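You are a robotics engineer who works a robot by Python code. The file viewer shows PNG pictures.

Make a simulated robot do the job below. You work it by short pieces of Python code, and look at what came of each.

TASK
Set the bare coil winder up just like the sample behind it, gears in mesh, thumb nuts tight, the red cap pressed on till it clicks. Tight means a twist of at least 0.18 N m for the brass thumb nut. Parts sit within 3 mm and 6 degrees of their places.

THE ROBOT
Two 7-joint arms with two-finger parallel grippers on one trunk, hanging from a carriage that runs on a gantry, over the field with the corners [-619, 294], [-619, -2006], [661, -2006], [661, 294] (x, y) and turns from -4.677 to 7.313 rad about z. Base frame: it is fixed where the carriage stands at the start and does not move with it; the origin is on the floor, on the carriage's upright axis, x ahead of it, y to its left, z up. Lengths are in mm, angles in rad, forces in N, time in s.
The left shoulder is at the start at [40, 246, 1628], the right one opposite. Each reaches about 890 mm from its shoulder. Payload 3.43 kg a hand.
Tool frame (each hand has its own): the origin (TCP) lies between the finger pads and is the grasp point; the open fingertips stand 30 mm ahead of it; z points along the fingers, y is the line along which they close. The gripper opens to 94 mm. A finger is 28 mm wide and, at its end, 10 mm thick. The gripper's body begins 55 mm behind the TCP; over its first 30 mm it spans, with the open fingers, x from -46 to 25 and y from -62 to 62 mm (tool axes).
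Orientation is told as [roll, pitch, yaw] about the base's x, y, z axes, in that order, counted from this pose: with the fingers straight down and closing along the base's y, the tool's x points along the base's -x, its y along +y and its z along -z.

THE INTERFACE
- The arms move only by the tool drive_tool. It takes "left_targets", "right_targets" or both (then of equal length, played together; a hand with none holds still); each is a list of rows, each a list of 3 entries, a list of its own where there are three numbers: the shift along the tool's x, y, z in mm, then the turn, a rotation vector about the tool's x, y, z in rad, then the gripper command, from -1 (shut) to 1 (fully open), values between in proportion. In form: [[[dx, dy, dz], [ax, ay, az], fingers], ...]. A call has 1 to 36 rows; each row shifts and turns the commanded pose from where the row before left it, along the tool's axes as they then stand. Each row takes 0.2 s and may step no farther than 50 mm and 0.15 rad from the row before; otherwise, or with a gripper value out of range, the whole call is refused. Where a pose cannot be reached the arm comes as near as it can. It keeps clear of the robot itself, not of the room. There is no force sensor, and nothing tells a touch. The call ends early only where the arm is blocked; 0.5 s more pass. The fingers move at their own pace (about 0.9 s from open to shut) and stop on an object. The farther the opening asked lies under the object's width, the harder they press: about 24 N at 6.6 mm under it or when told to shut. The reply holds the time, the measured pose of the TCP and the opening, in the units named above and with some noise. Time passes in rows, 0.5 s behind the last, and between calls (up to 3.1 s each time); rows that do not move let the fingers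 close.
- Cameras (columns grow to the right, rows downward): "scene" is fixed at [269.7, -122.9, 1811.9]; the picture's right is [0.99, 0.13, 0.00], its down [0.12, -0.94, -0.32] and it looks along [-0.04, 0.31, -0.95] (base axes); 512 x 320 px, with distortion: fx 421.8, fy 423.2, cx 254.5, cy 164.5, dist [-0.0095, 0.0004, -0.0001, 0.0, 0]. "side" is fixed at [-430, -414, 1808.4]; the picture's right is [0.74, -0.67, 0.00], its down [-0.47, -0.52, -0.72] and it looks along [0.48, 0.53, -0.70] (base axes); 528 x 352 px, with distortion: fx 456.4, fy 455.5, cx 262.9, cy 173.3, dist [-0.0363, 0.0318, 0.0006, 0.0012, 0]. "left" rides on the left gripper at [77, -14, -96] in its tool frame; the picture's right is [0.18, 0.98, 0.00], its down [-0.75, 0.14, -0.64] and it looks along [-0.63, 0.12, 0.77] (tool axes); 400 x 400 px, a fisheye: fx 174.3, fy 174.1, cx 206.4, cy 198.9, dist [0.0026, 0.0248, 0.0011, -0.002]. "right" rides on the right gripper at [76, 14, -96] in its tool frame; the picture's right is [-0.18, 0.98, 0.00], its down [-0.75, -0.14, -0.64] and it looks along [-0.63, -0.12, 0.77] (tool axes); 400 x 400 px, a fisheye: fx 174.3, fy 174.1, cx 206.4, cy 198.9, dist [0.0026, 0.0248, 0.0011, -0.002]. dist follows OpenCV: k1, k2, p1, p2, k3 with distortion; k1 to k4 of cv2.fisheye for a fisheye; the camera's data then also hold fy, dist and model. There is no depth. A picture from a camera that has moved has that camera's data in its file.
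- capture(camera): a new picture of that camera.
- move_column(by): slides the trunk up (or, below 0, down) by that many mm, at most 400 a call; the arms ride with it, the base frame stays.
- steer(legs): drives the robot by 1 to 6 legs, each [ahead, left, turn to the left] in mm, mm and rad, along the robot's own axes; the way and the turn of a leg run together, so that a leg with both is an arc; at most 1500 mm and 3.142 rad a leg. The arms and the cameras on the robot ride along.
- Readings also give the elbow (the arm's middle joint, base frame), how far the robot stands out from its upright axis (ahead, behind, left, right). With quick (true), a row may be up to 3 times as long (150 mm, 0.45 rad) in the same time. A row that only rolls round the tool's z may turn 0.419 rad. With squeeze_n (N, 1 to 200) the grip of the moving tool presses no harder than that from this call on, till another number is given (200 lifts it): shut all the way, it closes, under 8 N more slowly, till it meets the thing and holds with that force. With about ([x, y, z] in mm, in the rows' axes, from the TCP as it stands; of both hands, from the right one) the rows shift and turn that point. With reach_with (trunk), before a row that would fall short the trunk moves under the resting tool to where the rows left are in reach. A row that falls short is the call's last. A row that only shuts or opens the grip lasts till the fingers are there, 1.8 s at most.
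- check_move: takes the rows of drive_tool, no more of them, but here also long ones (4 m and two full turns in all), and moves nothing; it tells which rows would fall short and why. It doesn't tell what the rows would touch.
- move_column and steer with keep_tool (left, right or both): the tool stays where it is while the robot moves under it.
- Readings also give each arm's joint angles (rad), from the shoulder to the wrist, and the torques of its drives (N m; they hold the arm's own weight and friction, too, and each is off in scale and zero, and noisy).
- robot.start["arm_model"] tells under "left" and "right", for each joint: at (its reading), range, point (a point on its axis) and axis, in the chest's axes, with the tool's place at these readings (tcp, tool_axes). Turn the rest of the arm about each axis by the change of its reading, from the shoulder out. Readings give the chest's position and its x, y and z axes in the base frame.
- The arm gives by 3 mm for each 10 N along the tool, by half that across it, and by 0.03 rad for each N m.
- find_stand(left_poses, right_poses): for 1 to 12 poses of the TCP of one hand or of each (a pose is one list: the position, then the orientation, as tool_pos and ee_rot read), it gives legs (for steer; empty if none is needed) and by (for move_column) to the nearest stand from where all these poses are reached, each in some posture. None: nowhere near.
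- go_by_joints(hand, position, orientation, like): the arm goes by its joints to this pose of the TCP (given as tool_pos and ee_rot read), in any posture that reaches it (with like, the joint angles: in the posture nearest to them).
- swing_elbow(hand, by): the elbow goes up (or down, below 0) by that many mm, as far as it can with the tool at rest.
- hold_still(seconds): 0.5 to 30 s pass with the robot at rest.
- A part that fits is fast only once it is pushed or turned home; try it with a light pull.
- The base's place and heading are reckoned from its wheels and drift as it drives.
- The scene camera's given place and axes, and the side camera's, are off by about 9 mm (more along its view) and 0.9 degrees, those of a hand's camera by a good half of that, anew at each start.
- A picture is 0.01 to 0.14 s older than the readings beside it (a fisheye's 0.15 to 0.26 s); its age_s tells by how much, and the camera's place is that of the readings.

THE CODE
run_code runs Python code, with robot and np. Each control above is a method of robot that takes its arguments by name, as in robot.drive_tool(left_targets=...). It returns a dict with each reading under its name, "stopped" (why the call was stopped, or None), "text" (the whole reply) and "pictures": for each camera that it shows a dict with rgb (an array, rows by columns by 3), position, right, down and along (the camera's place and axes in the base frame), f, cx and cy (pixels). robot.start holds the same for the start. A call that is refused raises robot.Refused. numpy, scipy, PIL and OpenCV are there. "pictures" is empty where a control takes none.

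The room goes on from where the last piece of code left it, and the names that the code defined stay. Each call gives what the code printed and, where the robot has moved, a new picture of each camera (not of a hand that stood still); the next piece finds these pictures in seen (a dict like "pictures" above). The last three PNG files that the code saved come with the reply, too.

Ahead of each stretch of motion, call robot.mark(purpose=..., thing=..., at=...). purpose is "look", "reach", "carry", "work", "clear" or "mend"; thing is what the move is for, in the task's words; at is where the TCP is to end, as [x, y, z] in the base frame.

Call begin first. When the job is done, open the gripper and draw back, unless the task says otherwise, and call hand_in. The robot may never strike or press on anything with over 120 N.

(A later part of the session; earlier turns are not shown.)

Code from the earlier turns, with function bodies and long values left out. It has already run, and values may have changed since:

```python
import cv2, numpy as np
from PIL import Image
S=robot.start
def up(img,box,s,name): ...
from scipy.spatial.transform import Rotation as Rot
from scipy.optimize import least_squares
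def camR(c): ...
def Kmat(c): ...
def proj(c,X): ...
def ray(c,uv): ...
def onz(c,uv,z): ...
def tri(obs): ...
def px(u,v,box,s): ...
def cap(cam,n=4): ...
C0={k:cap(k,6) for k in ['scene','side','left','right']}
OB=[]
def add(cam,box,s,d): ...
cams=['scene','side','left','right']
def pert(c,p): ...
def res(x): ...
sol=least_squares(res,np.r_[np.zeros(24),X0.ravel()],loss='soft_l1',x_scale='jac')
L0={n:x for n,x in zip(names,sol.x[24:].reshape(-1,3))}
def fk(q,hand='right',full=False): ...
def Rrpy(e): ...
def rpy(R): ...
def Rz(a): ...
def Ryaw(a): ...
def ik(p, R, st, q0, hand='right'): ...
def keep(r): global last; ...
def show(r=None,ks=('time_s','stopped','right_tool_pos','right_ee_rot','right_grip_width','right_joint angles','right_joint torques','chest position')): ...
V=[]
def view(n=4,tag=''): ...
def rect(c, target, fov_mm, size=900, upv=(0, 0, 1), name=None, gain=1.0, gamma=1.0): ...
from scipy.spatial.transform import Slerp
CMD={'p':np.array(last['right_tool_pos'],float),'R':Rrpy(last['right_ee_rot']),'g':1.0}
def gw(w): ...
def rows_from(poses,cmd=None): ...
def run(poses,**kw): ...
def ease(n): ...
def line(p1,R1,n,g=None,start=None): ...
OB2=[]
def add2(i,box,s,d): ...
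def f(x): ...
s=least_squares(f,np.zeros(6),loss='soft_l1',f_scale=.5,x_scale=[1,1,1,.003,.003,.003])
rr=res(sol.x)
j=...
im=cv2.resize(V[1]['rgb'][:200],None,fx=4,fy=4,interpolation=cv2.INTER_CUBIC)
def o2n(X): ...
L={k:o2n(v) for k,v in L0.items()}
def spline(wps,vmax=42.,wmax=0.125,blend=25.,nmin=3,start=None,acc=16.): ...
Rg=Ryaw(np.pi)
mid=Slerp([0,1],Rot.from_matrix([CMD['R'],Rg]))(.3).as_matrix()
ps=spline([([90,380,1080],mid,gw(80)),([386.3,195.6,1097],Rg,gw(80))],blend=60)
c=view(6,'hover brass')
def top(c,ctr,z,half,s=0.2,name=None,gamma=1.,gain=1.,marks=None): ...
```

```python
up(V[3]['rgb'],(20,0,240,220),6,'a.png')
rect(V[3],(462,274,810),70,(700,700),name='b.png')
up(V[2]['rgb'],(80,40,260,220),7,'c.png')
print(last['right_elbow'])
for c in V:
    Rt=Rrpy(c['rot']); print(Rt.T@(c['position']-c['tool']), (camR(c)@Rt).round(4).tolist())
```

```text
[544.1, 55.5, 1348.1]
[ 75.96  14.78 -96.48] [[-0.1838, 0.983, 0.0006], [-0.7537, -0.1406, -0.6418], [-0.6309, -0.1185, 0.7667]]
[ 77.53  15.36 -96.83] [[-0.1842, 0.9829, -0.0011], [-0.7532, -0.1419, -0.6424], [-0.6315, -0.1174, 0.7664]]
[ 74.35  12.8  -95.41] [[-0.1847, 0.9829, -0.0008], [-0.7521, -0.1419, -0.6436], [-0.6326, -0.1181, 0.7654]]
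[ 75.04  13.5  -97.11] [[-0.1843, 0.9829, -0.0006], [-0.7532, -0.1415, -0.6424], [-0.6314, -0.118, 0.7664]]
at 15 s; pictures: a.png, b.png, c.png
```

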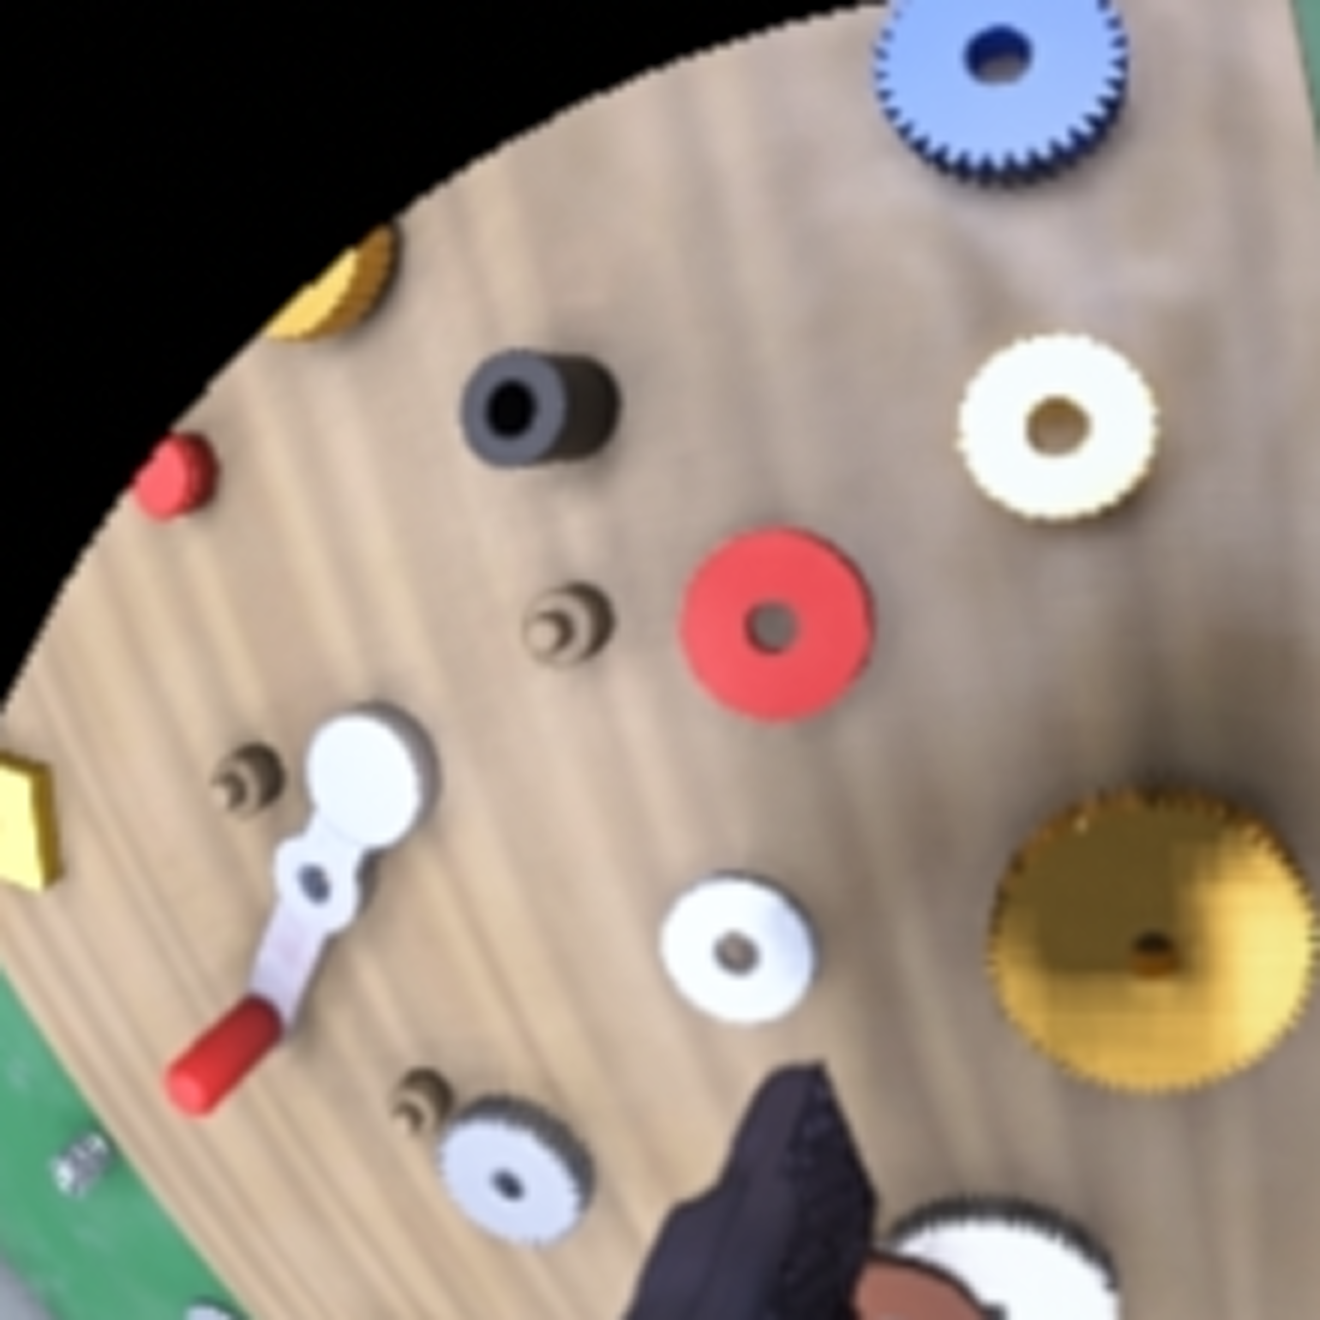

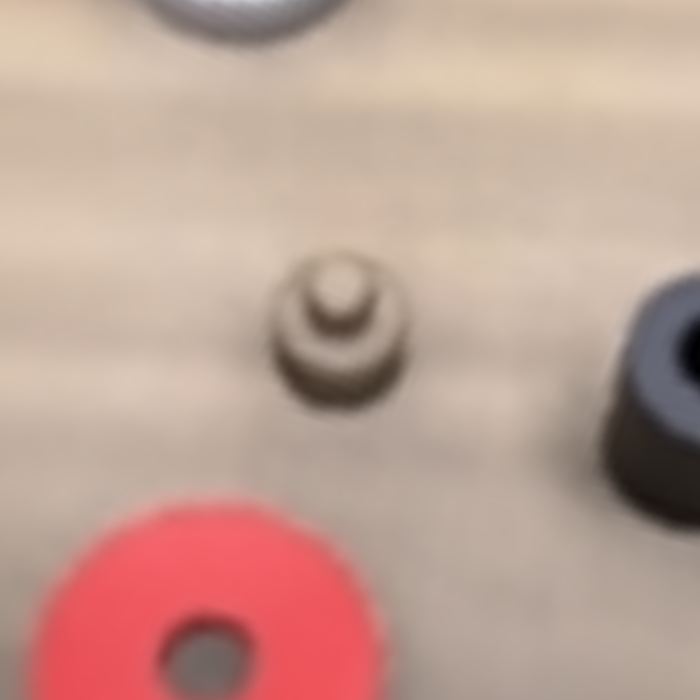

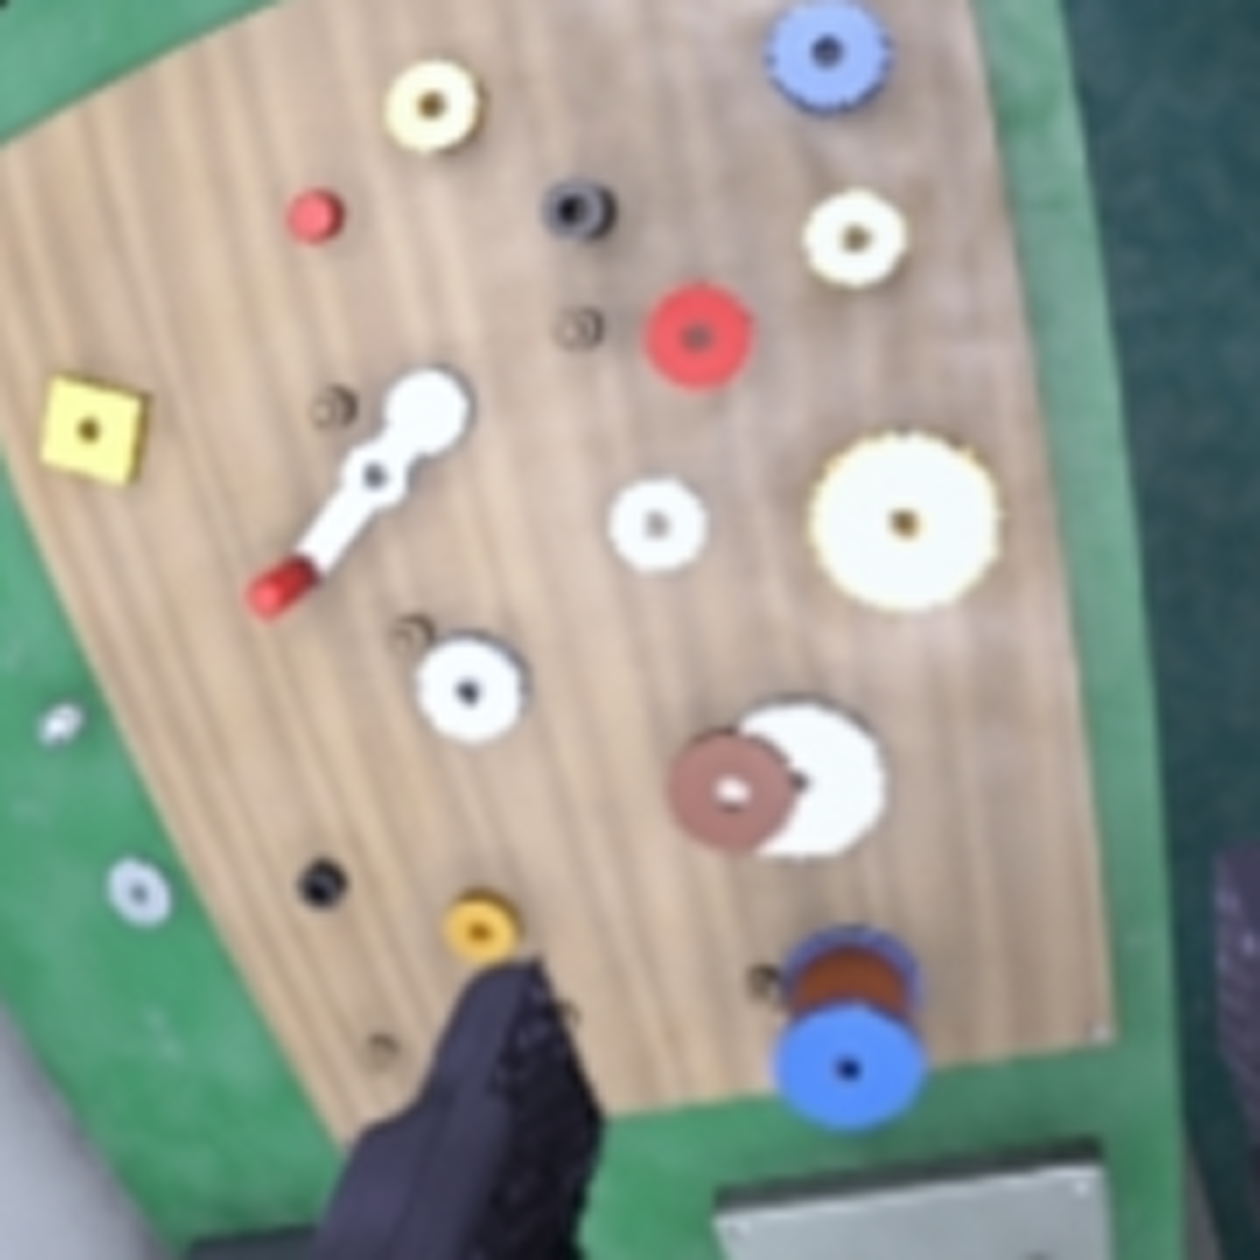

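```python
from scipy.ndimage import map_coordinates, gaussian_filter1d, spline_filter
from scipy.sparse import lil_matrix
MN_t=np.array([76.,14.,-96.3]); 
MN_R=Rot.from_matrix([camR(c)@Rrpy(c['rot']) for c in V]).mean().as_matrix()  # rows: cam axes in tool
def sample(c,uv):
    if 'sf' not in c: c['sf']=[spline_filter(c['f32'][...,k],3) for k in range(3)]
    return np.stack([map_coordinates(c['sf'][k],[uv[:,1],uv[:,0]],order=3,prefilter=False,mode='nearest') for k in range(3)],-1)
def circ(c,X,r,w=1.5,angs=None,fixr=False,it=3,n=60,col=None,sm=0.15,ret=False):
    """fit a level circle at height X[2]; angs: array of angles to use"""
    X=np.array(X,float).copy(); angs=np.linspace(0,2*np.pi,n,endpoint=False) if angs is None else np.asarray(angs)
    e=np.c_[np.cos(angs),np.sin(angs),0*angs]
    for k in range(it):
        rr=r+np.arange(-w-.5,w+.501,.05)
        pts=X+e[:,None,:]*rr[None,:,None]
        I=sample(c,proj(c,pts.reshape(-1,3))).reshape(len(angs),len(rr),3)
        G=gaussian_filter1d(I,sm/.05,axis=1,order=1,mode='nearest')
        g=np.linalg.norm(G,axis=2) if col is None else G@np.array(col,float)
        g=g[:,10:-10]; j=g.argmax(1); gm=g.max(1); ok=(j>0)&(j<g.shape[1]-1)&(gm>0.2*np.median(gm))
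        if ok.sum()<5: return None
        E=X[:2]+e[:,:2]*rr[10:-10][j][:,None]; E=E[ok]; wt=np.sqrt(np.minimum(gm[ok]/np.median(gm[ok]),1))
        f=lambda p:(np.linalg.norm(E-p[:2],axis=1)-(r if fixr else p[2]))*wt
        s=least_squares(f,np.r_[X[:2],r],loss='cauchy',f_scale=.25)
        X[:2]=s.x[:2]
        if not fixr: r=s.x[2]
    out=(X,r,float(np.median(np.abs(s.fun))),ok.mean())
    return out+(E,) if ret else out
OB2=[o for o in OB2 if o[1]!='wBR']; OB=[o for o in OB if o[1]!='mBR']
add2(2,(80,40),7,dict(blue=(827,50),nut2=(431,105),cap=(313,217),spL=(570,209),nut3=(856,238),red=(696,337),ysq=(89,429),crank=(374,475),w1=(657,525),brass=(905,521),steel=(469,691),brownB=(731,791),spS=(319,885),nut1=(480,932),w2=(139,892),spool=(849,1069),sFL=(1100,1031),wFR=(1084,1187),wBR=(738,1227)))
add2(3,(20,0),6,dict(blue=(998,55),nut3=(1058,426),spL=(511,408),red=(772,627),w1=(736,952),brass=(1154,955),crank=(314,884),steel=(507,1184)))
add2(1,(0,0),4,dict(mFR=(163,450)))
for k,p in dict(green=(1102,850),sFR=(1059,971),sBR=(1060,155)).items():
    OB2.append((2,k,proj(V[2],[400+(p[0]-599.5)*.4,330-(p[1]-524.5)*.4,812])[0]))
OBS={(i,k):(uv,0.35) for i,k,uv in OB2}
for i in (2,3):
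    for k in ['blue','nut2','spL','nut3','red','ysq','crank','w1','brass','steel','brownB','nut1','spool','green']:
        if (i,k) in OBS:
            X=onz(V[i],OBS[i,k][0],L[k][2]); o=circ(V[i],X,4.4,w=1.5)
            uv=proj(V[i],o[0])[0]; print(i,k,uv-OBS[i,k][0],round(o[1],2),round(o[2],2),round(o[3],2))
            OBS[i,k]=(uv,0.2)
```

```text
2 blue [-0.07  0.22] 4.06 0.08 1.0
2 nut2 [ 0.18 -0.04] 3.82 0.05 1.0
2 spL [0.52 0.09] 4.09 0.05 1.0
2 nut3 [-0.03  0.11] 3.55 0.15 1.0
2 red [-0.04  0.1 ] 4.11 0.18 1.0
2 ysq [-0.04  0.13] 3.7 0.12 1.0
2 crank [0.06 0.14] 3.7 0.17 1.0
2 w1 [-0.32  0.01] 4.11 0.16 1.0
2 brass [-0.13  0.15] 3.7 0.15 1.0
2 steel [-0.21  0.19] 3.24 0.19 1.0
2 brownB [ 0.12 -0.19] 4.19 0.1 1.0
2 nut1 [-0.07 -0.03] 3.55 0.17 1.0
2 spool [0.02 0.08] 3.43 0.05 1.0
2 green [ 0.01 -0.03] 4.02 0.14 1.0
3 blue [0.   0.07] 4.3 0.05 1.0
3 spL [-0.15  0.18] 4.2 0.05 1.0
3 nut3 [-0.23  0.11] 4.3 0.1 1.0
3 red [-0.25  0.08] 4.45 0.09 1.0
3 crank [ 0.03 -0.15] 4.04 0.1 1.0
3 w1 [-0.03  0.21] 4.29 0.09 1.0
3 brass [-0.12  0.36] 4.42 0.18 0.95
3 steel [0.08 0.23] 3.76 0.14 1.0
at 15 s; pictures: none, as the robot has not moved
```

```python
MOUNT=np.zeros(6); POSE={}; OLDP=np.r_[sol.x[:18],np.zeros(3),-5,11,0]   # scene, side, left perts; right-start pose noise; old->new
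def toolpose(c):
    # mean of the two readings of the tool pose
    Ra=Rrpy(c['rot']); Rb=camR(c).T@MN_R; R=Rot.from_matrix([Ra,Rb]).mean().as_matrix()
    return 0.5*(c['tool']+c['position']-R@MN_t),R
C0['right']['tool']=np.array(S['right_tool_pos']); C0['right']['rot']=np.array(S['right_ee_rot'])
def mkcam(c,p,R,M=None):
    M=MOUNT if M is None else M
    c2={k:c[k] for k in ('f','fy','cx','cy','dist','model','f32','rgb','w','tag') if k in c}
    if 'sf' in c: c2['sf']=c['sf']
    Rc=MN_R@Rot.from_rotvec(M[3:]).as_matrix().T@R.T
    c2['position']=p+R@(MN_t+M[:3]); c2['right'],c2['down'],c2['along']=Rc; c2['tp']=p; c2['tR']=R; return c2
def cam(i,M=None,d=None):
    i=i%len(V); c=V[i]
    if 'T' not in c: c['T']=toolpose(c)
    p,R=c['T']; d=POSE.get(i,np.zeros(6)) if d is None else d
    return mkcam(c,p+d[:3],Rot.from_rotvec(d[3:]).as_matrix()@R,M)
def tcam(i):  # camera in the tool frame
    return mkcam(V[i],np.zeros(3),np.eye(3))
PRI=[]  # extra priors: (function of dict name->X, names)
LEVEL=[['sBL','sFL','sBR','sFR'],['wBL','wBR','wFL','wFR'],['mFL','mFR']]
def ba(verbose=True,sp=0.6,sr=0.0012):
    global MOUNT,OLDP,COV
    ns=sorted({k for _,k in OBS}|{k for _,k,_ in OB}); ni={n:j for j,n in enumerate(ns)}
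    vs=sorted({i for i,_ in OBS}); nv=len(vs); o1=6+24; o2=o1+6*nv
    x0=np.r_[MOUNT,OLDP,np.concatenate([POSE.get(i,np.zeros(6)) for i in vs]),np.concatenate([L[n] for n in ns])]
    per={i:[(k,OBS[i,k]) for (ii,k) in OBS if ii==i] for i in vs}
    pv={i:(np.array([ni[k] for k,_ in per[i]]),np.array([o[0] for _,o in per[i]]),np.array([o[1] for _,o in per[i]])[:,None]) for i in vs}
    po={c:(np.array([ni[k] for cc,k,uv in OB if cc==c]),np.array([uv for cc,k,uv in OB if cc==c])) for c in cams}
    T0=toolpose(C0['right'])
    def f(x,pat=None):
        M=x[:6]; O=x[6:o1]; X=x[o2:].reshape(-1,3); r=[]
        def put(v,cols,lm=None):
            v=np.ravel(v); r.append(v)
            if pat is not None:
                for a in range(len(v)):
                    pat.append(list(cols)+([] if lm is None else list(o2+3*lm[a//2]+np.arange(3))))
        Xo=(X-[O[21],O[22],0])@Rz(O[23])
        for j,c in enumerate(cams):
            cc=pert(C0[c],O[6*j:6*j+6]) if j<3 else mkcam(C0[c],T0[0]+O[18:21],T0[1],M)
            put((proj(cc,Xo[po[c][0]])-po[c][1])/.4,range(30),po[c][0])
        put(O/np.r_[[6]*3,[.01]*3,[6]*3,[.01]*3,[3.3]*3,[.006]*3,[sp]*3,20,20,.03],range(6,30))
        put(M/np.r_[[3.3]*3,[.006]*3],range(6))
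        for j,i in enumerate(vs):
            d=x[o1+6*j:o1+6*j+6]; cols=list(range(6))+list(range(o1+6*j,o1+6*j+6))
            put((proj(cam(i,M,d),X[pv[i][0]])-pv[i][1])/pv[i][2],cols,pv[i][0])
            put(d/np.r_[[sp]*3,[sr]*3],cols[6:])
        for ks in LEVEL:
            ks=[k for k in ks if k in ni]; z=X[[ni[k] for k in ks],2]; put((z-z.mean())/.15,[o2+3*ni[k]+2 for k in ks])
        for fn,ks in PRI:
            if all(k in ni for k in ks): put(fn(*[X[ni[k]] for k in ks]),[o2+3*ni[k]+a for k in ks for a in range(3)])
        return np.concatenate(r)
    pat=[]; r0=f(x0,pat); Sp=lil_matrix((len(r0),len(x0)))
    for a,cs in enumerate(pat): Sp[a,cs]=1
    from scipy.optimize._numdiff import approx_derivative,group_columns
    grp=group_columns(Sp); x=x0
    for it in range(8):
        r=f(x); J=approx_derivative(f,x,method='2-point',sparsity=(Sp,grp),abs_step=1e-6,f0=r).toarray()
        w=1/np.sqrt(1+(r/2)**2); H=(J*w[:,None]).T@J+1e-6*np.eye(len(x)); dx=-np.linalg.solve(H,J.T@(w*r)); x=x+dx
        if np.abs(dx).max()<2e-3: break
    COV=np.sqrt(np.diag(np.linalg.inv(H)))
    MOUNT=x[:6]; OLDP=x[6:o1]
    for j,i in enumerate(vs): POSE[i]=x[o1+6*j:o1+6*j+6]
    for n in ns: L[n]=x[o2+3*ni[n]:o2+3*ni[n]+3]; LS[n]=COV[o2+3*ni[n]:o2+3*ni[n]+3]
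    if verbose:
        print('rms',np.sqrt(np.mean(f(x)**2)).round(2),'mount',MOUNT[:3],MOUNT[3:]*1000,'sd',COV[:3],COV[3:6]*1000)
        for i in vs[-5:]:
            e=proj(cam(i),np.array([L[k] for k,_ in per[i]]))-pv[i][1]
            print(i,V[i]['tag'],POSE[i][:3],POSE[i][3:]*1000,'px',np.sqrt((e**2).mean()).round(2),[(per[i][a][0],e[a].round(1).tolist()) for a in range(len(e)) if np.abs(e[a]).max()>.7])
LS={}
ba()
for n in sorted(LS): print(n,L[n],LS[n])
print(OLDP)
```

```text
rms 0.49 mount [4.61 0.83 2.38] [ 3.27  1.97 -1.77] sd [1.12 1.21 0.96] [1.51 1.95 3.02]
0 after turn [-0.08 -0.11  0.1 ] [-0.31  0.02  0.7 ] px 0.19 []
1 sample low [0.   0.01 0.03] [ 0.   -0.01  0.01] px 0.01 []
2 high over brass [-0.56 -0.24 -0.3 ] [-0.57  0.4  -0.3 ] px 0.16 []
3 hover brass [0.68 0.34 0.29] [ 0.47 -0.   -0.62] px 0.06 []
Ab [-109.02  215.74  820.92] [1.63 1.89 2.4 ]
At [-108.38  216.2   876.58] [1.51 1.52 1.62]
Bb [-62.84 215.67 821.57] [1.56 1.8  2.4 ]
Bt [-61.99 216.34 852.49] [1.44 1.43 1.69]
Cb [-19.5  215.61 821.21] [1.51 1.73 2.43]
Ct [-18.52 215.56 880.98] [1.37 1.32 1.58]
Db [ 66.07 274.93 821.69] [1.23 1.24 1.96]
Dt [ 66.29 275.78 890.63] [1.15 1.06 1.45]
Eb [ 60.45 190.15 822.85] [1.4  1.31 1.86]
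Et [ 61.1  190.6  866.84] [1.33 1.21 1.49]
blue [529.06 186.15 819.81] [1.25 1.24 1.79]
brass [386.32 191.46 817.05] [1.1  1.01 1.36]
brownA [195.89 404.31 812.04] [0.99 1.03 1.96]
brownB [308.79 264.19 819.71] [0.97 0.88 1.43]
cap [526.82 342.14 814.66] [1.17 1.41 2.18]
crank [442.14 348.56 815.34] [0.81 1.07 1.44]
green [606.53 199.35 810.96] [1.52 1.43 2.3 ]
mE [ 62.11 469.29 978.01] [1.   1.13 1.47]
mFL [-145.9   445.36  932.45] [1.3  1.44 1.1 ]
mFR [111.27 445.27 932.46] [0.93 0.81 1.09]
nut1 [274.92 369.93 820.34] [0.82 0.82 1.43]
nut2 [545.1  295.38 820.44] [1.14 1.31 2.1 ]
nut3 [474.05 189.31 819.8 ] [1.11 1.13 1.8 ]
red [454.94 240.41 810.3 ] [0.99 1.05 1.55]
sBL [178.56 481.21 807.2 ] [0.98 1.18 1.43]
sBR [591.4 480.5 807.2] [1.23 1.42 1.43]
sFL [177.13 151.84 807.2 ] [1.34 1.13 1.42]
sFR [591.15 150.59 807.21] [1.5  1.51 1.43]
spL [501.23 262.96 826.34] [1.01 1.19 1.65]
spS [305.56 428.66 813.69] [0.85 0.95 1.64]
spool [215.74 242.55 859.37] [1.08 0.92 1.28]
spring [397.97 506.87 816.38] [1.53 2.51 3.47]
steel [363.52 341.19 817.51] [0.8  0.87 1.29]
w1 [400.47 266.3  811.42] [0.93 0.94 1.37]
w2 [321.04 517.45 806.41] [0.89 1.12 1.74]
wBL [-146.25  315.01  823.29] [1.45 1.58 1.3 ]
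wBR [111.24 314.04 823.26] [1.11 1.04 1.29]
wFL [-147.09  168.06  823.26] [1.67 1.7  1.3 ]
wFR [110.16 166.43 823.29] [1.35 1.18 1.29]
ysq [493.05 441.75 815.87] [0.92 1.21 1.67]
[-0.61 -3.38  4.56  0.01 -0.01 -0.01 -2.07 -1.49 -4.12 -0.01  0.   -0.01 -0.5   0.5   1.2   0.    0.01 -0.    0.04  0.04 -0.17 -4.08  5.81 -0.  ]
at 15 s; pictures: none, as the robot has not moved
```

```python
def overlay(c,box,s,segs,name,gamma=.6):
    x0,y0,x1,y1=box
    im=cv2.resize(c['f32'][y0:y1,x0:x1],None,fx=s,fy=s,interpolation=cv2.INTER_CUBIC)
    im=np.ascontiguousarray((np.clip(im/255,0,1)**gamma*255).astype(np.uint8))
    for sg in segs:
        sg=np.array(sg,float); pts=np.concatenate([np.linspace(a,b,6) for a,b in zip(sg[:-1],sg[1:])])
        uv=((proj(c,pts)-[x0,y0]+.5)*s-.5)
        cv2.polylines(im,[np.round(uv*16).astype(np.int32)],False,(255,0,255),1,cv2.LINE_AA,4)
    Image.fromarray(im).save(name); return im
def fingers(w):
    return [[(14,s*w/2,-30),(14,s*w/2,30),(-14,s*w/2,30),(-14,s*w/2,-30)] for s in (-1,1)]+[[(14,s*w/2,30),(14,s*(w/2+10),30)] for s in (-1,1)]
overlay(tcam(1),(100,140,320,270),7,fingers(94),'a.png')
overlay(tcam(3),(100,140,320,270),7,fingers(79.9),'b.png');
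```

```text
at 15 s; pictures: a.png, b.png
```

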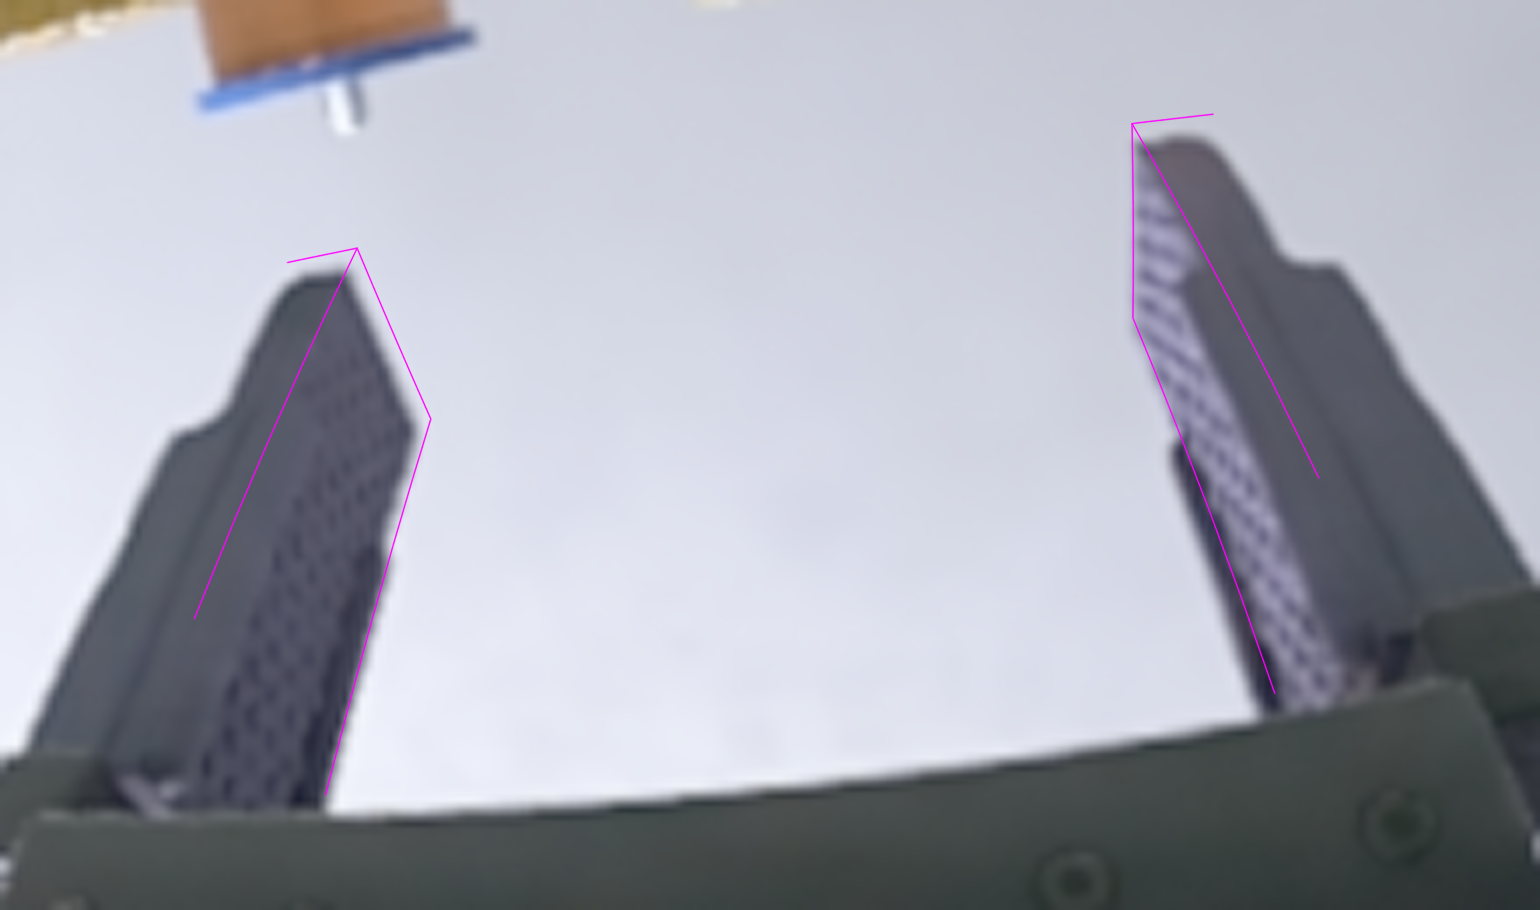

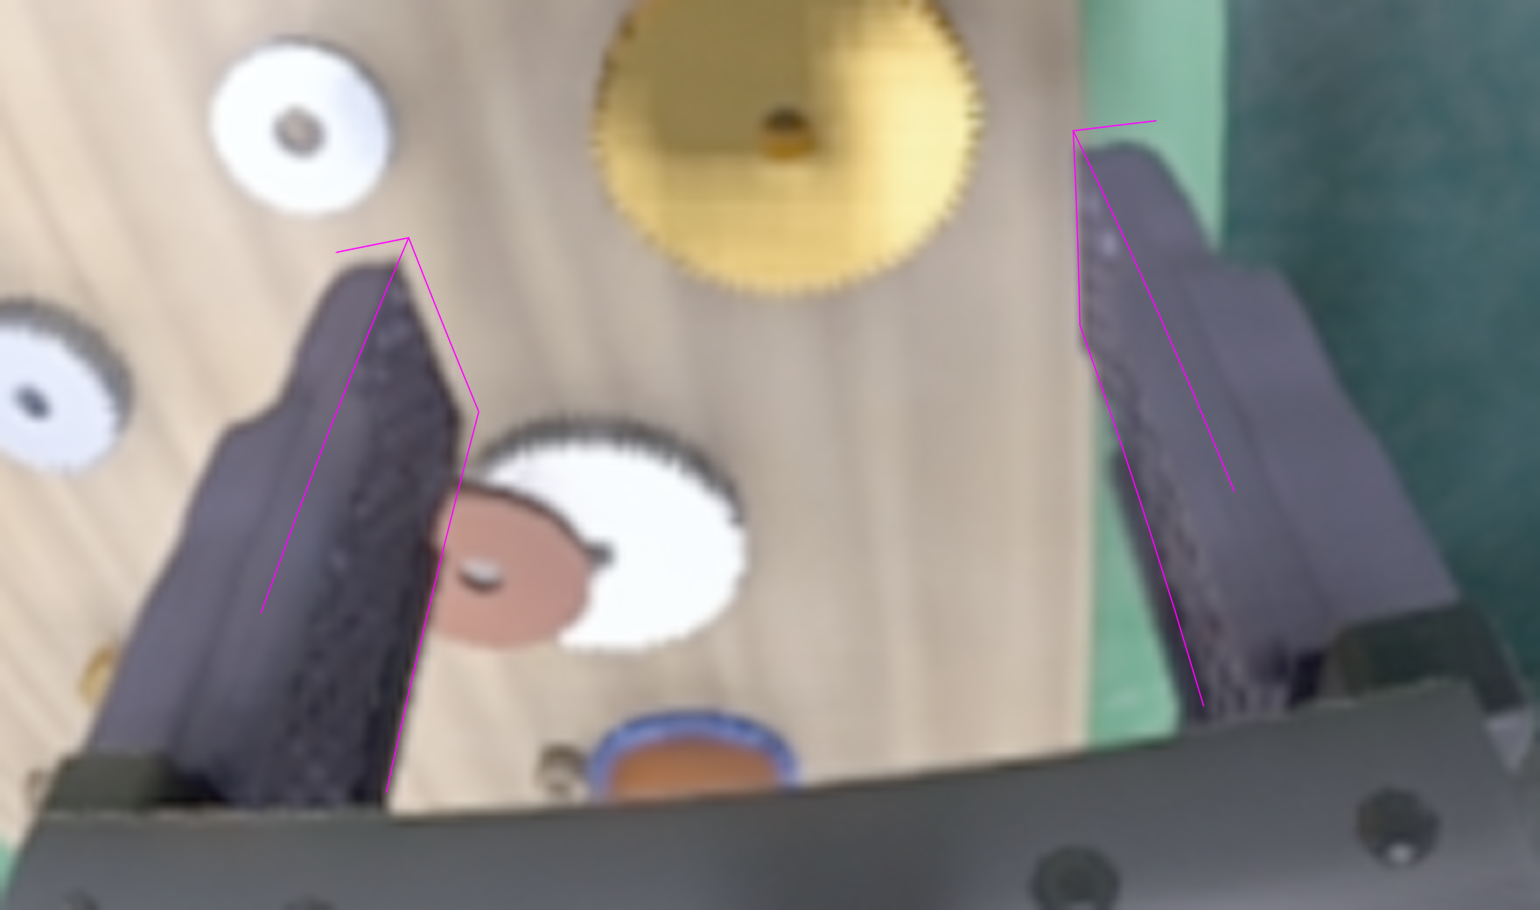

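```python
def ony(c,uv,y):
    d=ray(c,uv)[0]; return c['position']+d*(y-c['position'][1])/d[1]
for i,w,pp in [(1,94,[(348,271),(414,430),(1137,142),(1133,325)]),(3,79.9,[(399,259),(461,418),(1079,147),(1081,343)])]:
    c=tcam(i); uv=[px(*p,(100,140),7) for p in pp]
    for a in (0,1):
        def f(x): return np.r_[proj(c,[x[0],x[1]-w/2,x[2]])[0]-uv[a],proj(c,[x[0],x[1]+w/2,x[2]])[0]-uv[a+2]]
        s=least_squares(f,[0,0,30]); print(i,a,s.x,s.fun)
c=cam(3)
for k,z,r0,rng in [('brass',L['brass'][2],28.3,(np.pi/2,3*np.pi/2+.6)),('red',L['red'][2],16,(0,2*np.pi)),('w1',L['w1'][2],15,(0,2*np.pi)),('nut3',L['nut3'][2],14,(0,2*np.pi)),('spL',L['spL'][2],8,(0,2*np.pi)),('steel',L['steel'][2],18.5,(0,2*np.pi)),('blue',L['blue'][2],16.5,(np.pi/2,3*np.pi/2))]:
    print(k,L[k],circ(c,L[k],r0,angs=np.linspace(*rng,90)))
```

```text
1 0 [13.35 -0.37 26.18] [-0.05 -0.23  0.03  0.22]
1 1 [-12.31  -0.93  26.04] [-0.02 -0.14  0.02  0.14]
3 0 [13.89 -0.22 25.71] [-0.05 -0.24  0.03  0.22]
3 1 [-12.32  -0.88  25.4 ] [ 0.14  0.98 -0.13 -0.93]
brass [386.32 191.46 817.05] (array([386.07, 191.02, 817.05]), np.float64(27.106766376813145), 0.38902591825431376, np.float64(1.0))
red [454.94 240.41 810.3 ] (array([454.99, 239.96, 810.3 ]), np.float64(15.863483219639425), 0.14996683611217415, np.float64(1.0))
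w1 [400.47 266.3  811.42] (array([400.45, 266.22, 811.42]), np.float64(14.736745098197112), 0.12165080793033774, np.float64(1.0))
nut3 [474.05 189.31 819.8 ] (array([474.09, 189.39, 819.8 ]), np.float64(13.423498029909114), 0.10142567683712933, np.float64(1.0))
spL [501.23 262.96 826.34] (array([501.32, 262.92, 826.34]), np.float64(8.86765598145497), 0.09666597999226223, np.float64(0.9777777777777777))
steel [363.52 341.19 817.51] (array([363.84, 340.61, 817.51]), np.float64(17.720617779546373), 0.3059060233705243, np.float64(0.9777777777777777))
blue [529.06 186.15 819.81] (array([528.18, 185.95, 819.81]), np.float64(15.636088423753927), 0.28301199192085696, np.float64(0.8444444444444444))
at 15 s; pictures: none, as the robot has not moved
```

```python
print(cam(3)['tp'],CMD['p'])
robot.mark(purpose='reach',thing='brass gear',at=[386.2,191.2,836.5])
ps=spline([([386.2,191.2,836.5],Rg,gw(72))],vmax=18,acc=8)
ps.append((ps[-1][0],Rg,-1))
r=run(ps)
c=view(6,'grasp brass')
overlay(tcam(-1),(100,100,320,270),6,fingers(last['right_grip_width']),'a.png',gamma=.8);
```

```text
[386.61 196.39 883.8 ] [386.3 195.6 882. ]
t 16.9 stop None pos [385.6, 192.2, 838.2] err [-0.6  1.   1.7] rot err(mrad) [-4.   -1.01  2.59] w 54.7 q7 0.333 tq [8.5, 16.07, 4.03, 1.07, -0.11, 0.05, 0.08]
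at 17 s; pictures: scene, right, side, a.png
```

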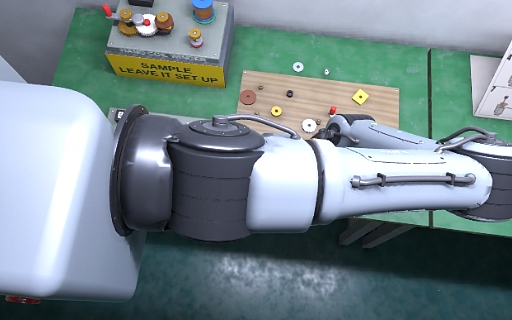

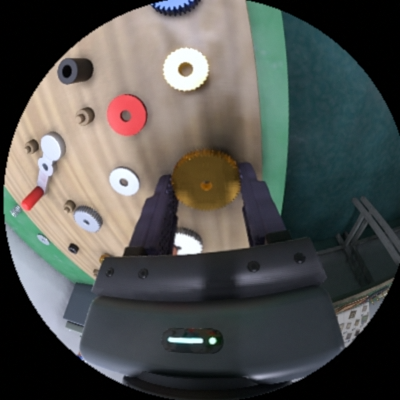

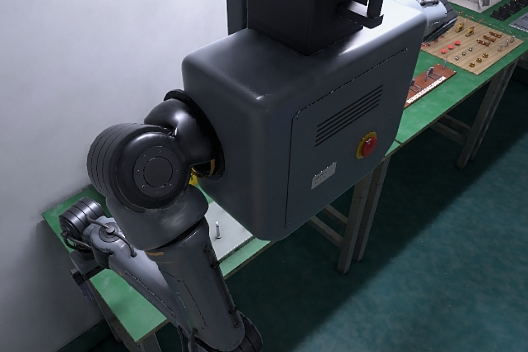

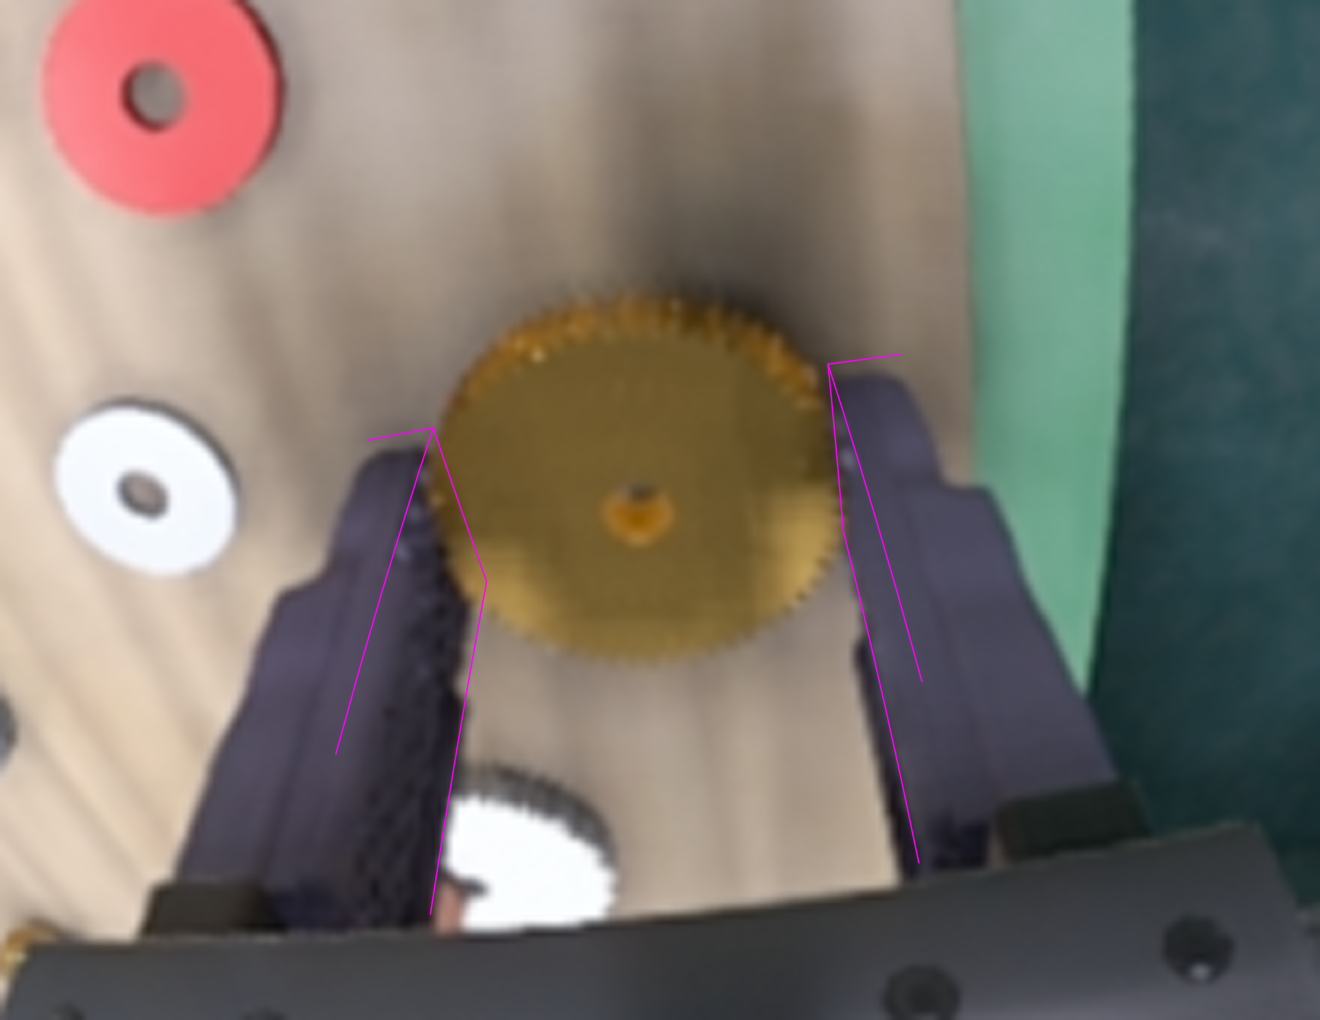

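```python
HOLE={k:4.3 for k in ['blue','nut2','spL','nut3','red','ysq','crank','w1','brass','steel','brownB','brownA','nut1','spool','green','w2','spS']}
ONBOARD=set(HOLE)
def visible(c,X,held=0,m=5):
    Xt=c['tR'].T@(np.array(X)-c['tp']); o=MN_t+MOUNT[:3]; uv=proj(c,X)[0]
    if np.hypot(uv[0]-c['cx'],uv[1]-c['cy'])>192 or uv.min()<8 or uv.max()>391: return False
    if uv[1]>240+max(0,(230-uv[0]))*.15 and 70<uv[0]<340: return False
    for z in np.arange(-50,30.1,2):
        if z>Xt[2]: break
        q=o+(Xt-o)*(z-o[2])/(Xt[2]-o[2])
        if abs(q[0])<15+m and c['w']/2-m<abs(q[1])<c['w']/2+(11 if z>8 else 24)+m: return False
        if held and z>10 and np.hypot(q[0],q[1])<held+m: return False
    return True
def auto(i,ks=None,held=0,maxd=330,verbose=False):
    i=i%len(V); got=[]
    for rep in range(2):
        c=cam(i); got=[]
        for k in (ks or sorted(ONBOARD)):
            if not visible(c,L[k],held) or np.linalg.norm(L[k]-c['position'])>maxd: continue
            d=L[k]-c['position']
            if -d[2]/np.linalg.norm(d)<0.6: continue
            o=circ(c,L[k],HOLE[k],w=1.8)
            if o is None: continue
            good=o[2]<.25 and o[3]>.8 and abs(o[1]-HOLE[k])<1.0 and np.linalg.norm(o[0]-L[k])<3.5
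            if verbose and rep: print(k,o[0]-L[k],round(o[1],2),round(o[2],2),o[3],good)
            if good: OBS[i,k]=(proj(c,o[0])[0],0.2); got.append(k)
        if rep==0: pnp(i)
    return got
def pnp(i,sp=.6,sr=.0012):
    i=i%len(V); ks=[k for (ii,k) in OBS if ii==i]
    if not ks: return
    X=np.array([L[k] for k in ks]); uv=np.array([OBS[i,k][0] for k in ks]); sg=np.array([OBS[i,k][1] for k in ks])[:,None]
    s=least_squares(lambda d:np.r_[((proj(cam(i,d=d),X)-uv)/sg).ravel(),d/np.r_[[sp]*3,[sr]*3]],np.zeros(6),loss='soft_l1',f_scale=2,x_scale=[1,1,1,.002,.002,.002])
    POSE[i]=s.x
ONBOARD.discard('brass')
print(auto(-1,verbose=True,held=29)); ba()
c=cam(-1); print(c['tp'],L['brass'],L['red'],L['w1'])
def inhand(i,z,r_out=None,name='a.png',half=35,x0=(0,0),rh=4.3,gamma=.8,angs=None):
    c=tcam(i); marks=[]
    o=circ(c,[x0[0],x0[1],z],rh,w=1.5); 
    if o: print('hole',o); marks.append((*o[0][:2],o[1]))
    o2=None
    if r_out:
        o2=circ(c,o[0] if o else [x0[0],x0[1],z],r_out,angs=np.linspace(np.pi/2+.3,3*np.pi/2-.3,80) if angs is None else angs); print('rim',o2)
        if o2: marks.append((*o2[0][:2],o2[1]))
    top(c,(0,0),z,half,half/450,name,gamma=gamma,marks=marks)
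    return o,o2
zt=(c['tR'].T@(L['brass']-c['tp'])); print(zt)
inhand(-1,zt[2],28.3,x0=zt[:2]);
```

```text
nut3 [0.05 0.05 0.  ] 4.34 0.05 1.0 True
red [-0.08 -0.14  0.  ] 4.46 0.08 1.0 True
spL [0.07 0.16 0.  ] 4.27 0.05 1.0 True
w1 [-0.02 -0.3   0.  ] 4.19 0.09 1.0 True
['nut3', 'red', 'spL', 'w1']
rms 0.49 mount [4.76 0.6  2.36] [ 2.87  1.91 -1.74] sd [1.09 1.14 0.95] [1.46 1.86 3.01]
0 after turn [-0.1  -0.11  0.12] [-0.33 -0.01  0.71] px 0.19 []
1 sample low [0.01 0.01 0.04] [-0.   -0.02  0.  ] px 0.01 []
2 high over brass [-0.56 -0.42 -0.3 ] [-0.73  0.39 -0.24] px 0.16 []
3 hover brass [0.68 0.02 0.28] [ 0.34 -0.07 -0.33] px 0.05 []
4 grasp brass [0.01 0.52 0.03] [ 0.12  0.1  -0.37] px 0.06 []
[385.98 191.99 838.07] [386.42 191.31 816.94] [455.02 240.29 810.07] [400.49 266.11 811.19]
[ 0.4   0.6  21.14]
hole (array([ 0.48, -1.08, 21.14]), np.float64(4.703840104049327), 0.13747907298529505, np.float64(0.9833333333333333))
rim (array([ 1.31, -1.03, 21.14]), np.float64(28.626732827124943), 0.5251085821523707, np.float64(0.8625))
at 17 s; pictures: a.png
```

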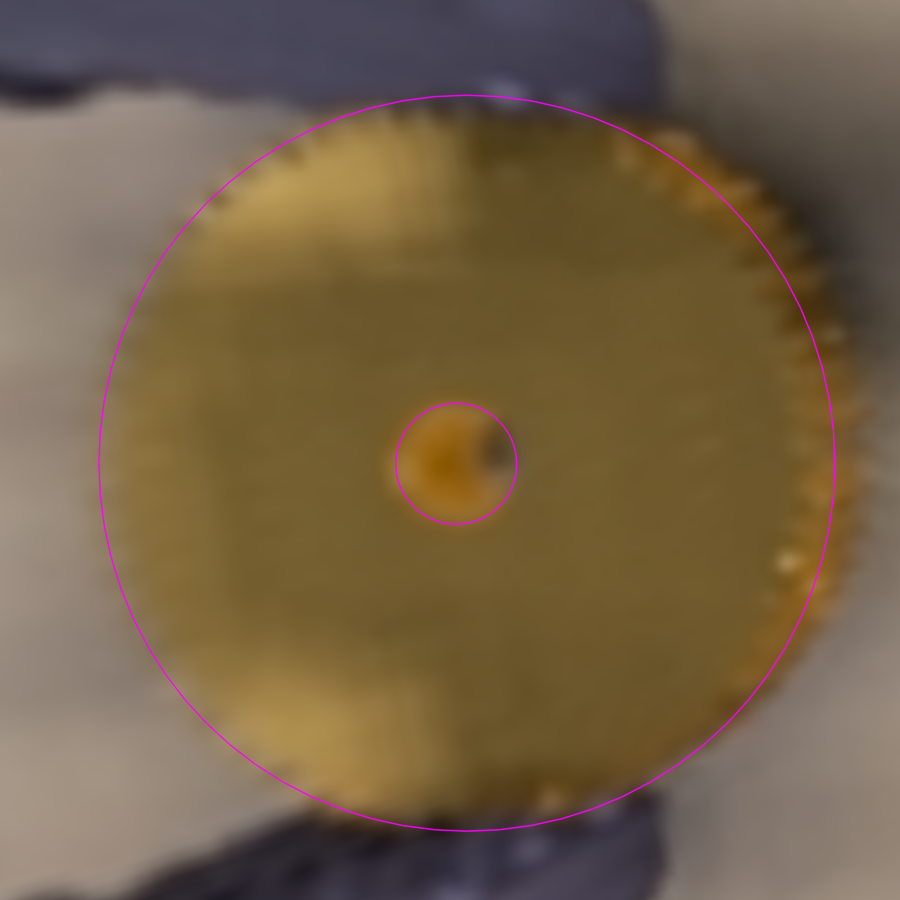

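```python
HAND={'brass':np.array([0.45,-1.05,21.1])}
robot.mark(purpose='carry',thing='brass gear to the crank post',at=[-108,216,856])
ps=spline([([380,191.5,900],Rg,-1),([270,197,930],Rg,-1),([60,208,938],Rg,-1)],blend=50)
r=run(ps); c=view(6,'P1 winder')
ps=spline([([-118,216,958],Rg,-1)])
r=run(ps); c=view(8,'P2 over A')
up(V[-2]['rgb'],(60,20,330,260),5,'a.png')
up(V[-1]['rgb'],(60,0,330,240),5,'b.png')
```

```text
t 19.7 stop None pos [60.8, 207.6, 937.1] err [ 0.8 -0.4 -0.9] rot err(mrad) [-4.   -1.01  2.59] w 54.7 q7 1.653 tq [15.06, 1.81, 6.19, 2.18, 0.06, 0.27, 0.0]
t 21.6 stop None pos [-117.4, 216.5, 958.9] err [0.6 0.5 0.9] rot err(mrad) [-4.   -1.01  2.59] w 54.7 q7 1.868 tq [15.4, -2.03, 7.61, -0.03, -0.01, 0.14, -0.03]
at 22 s; pictures: scene, right, side, a.png, b.png
```

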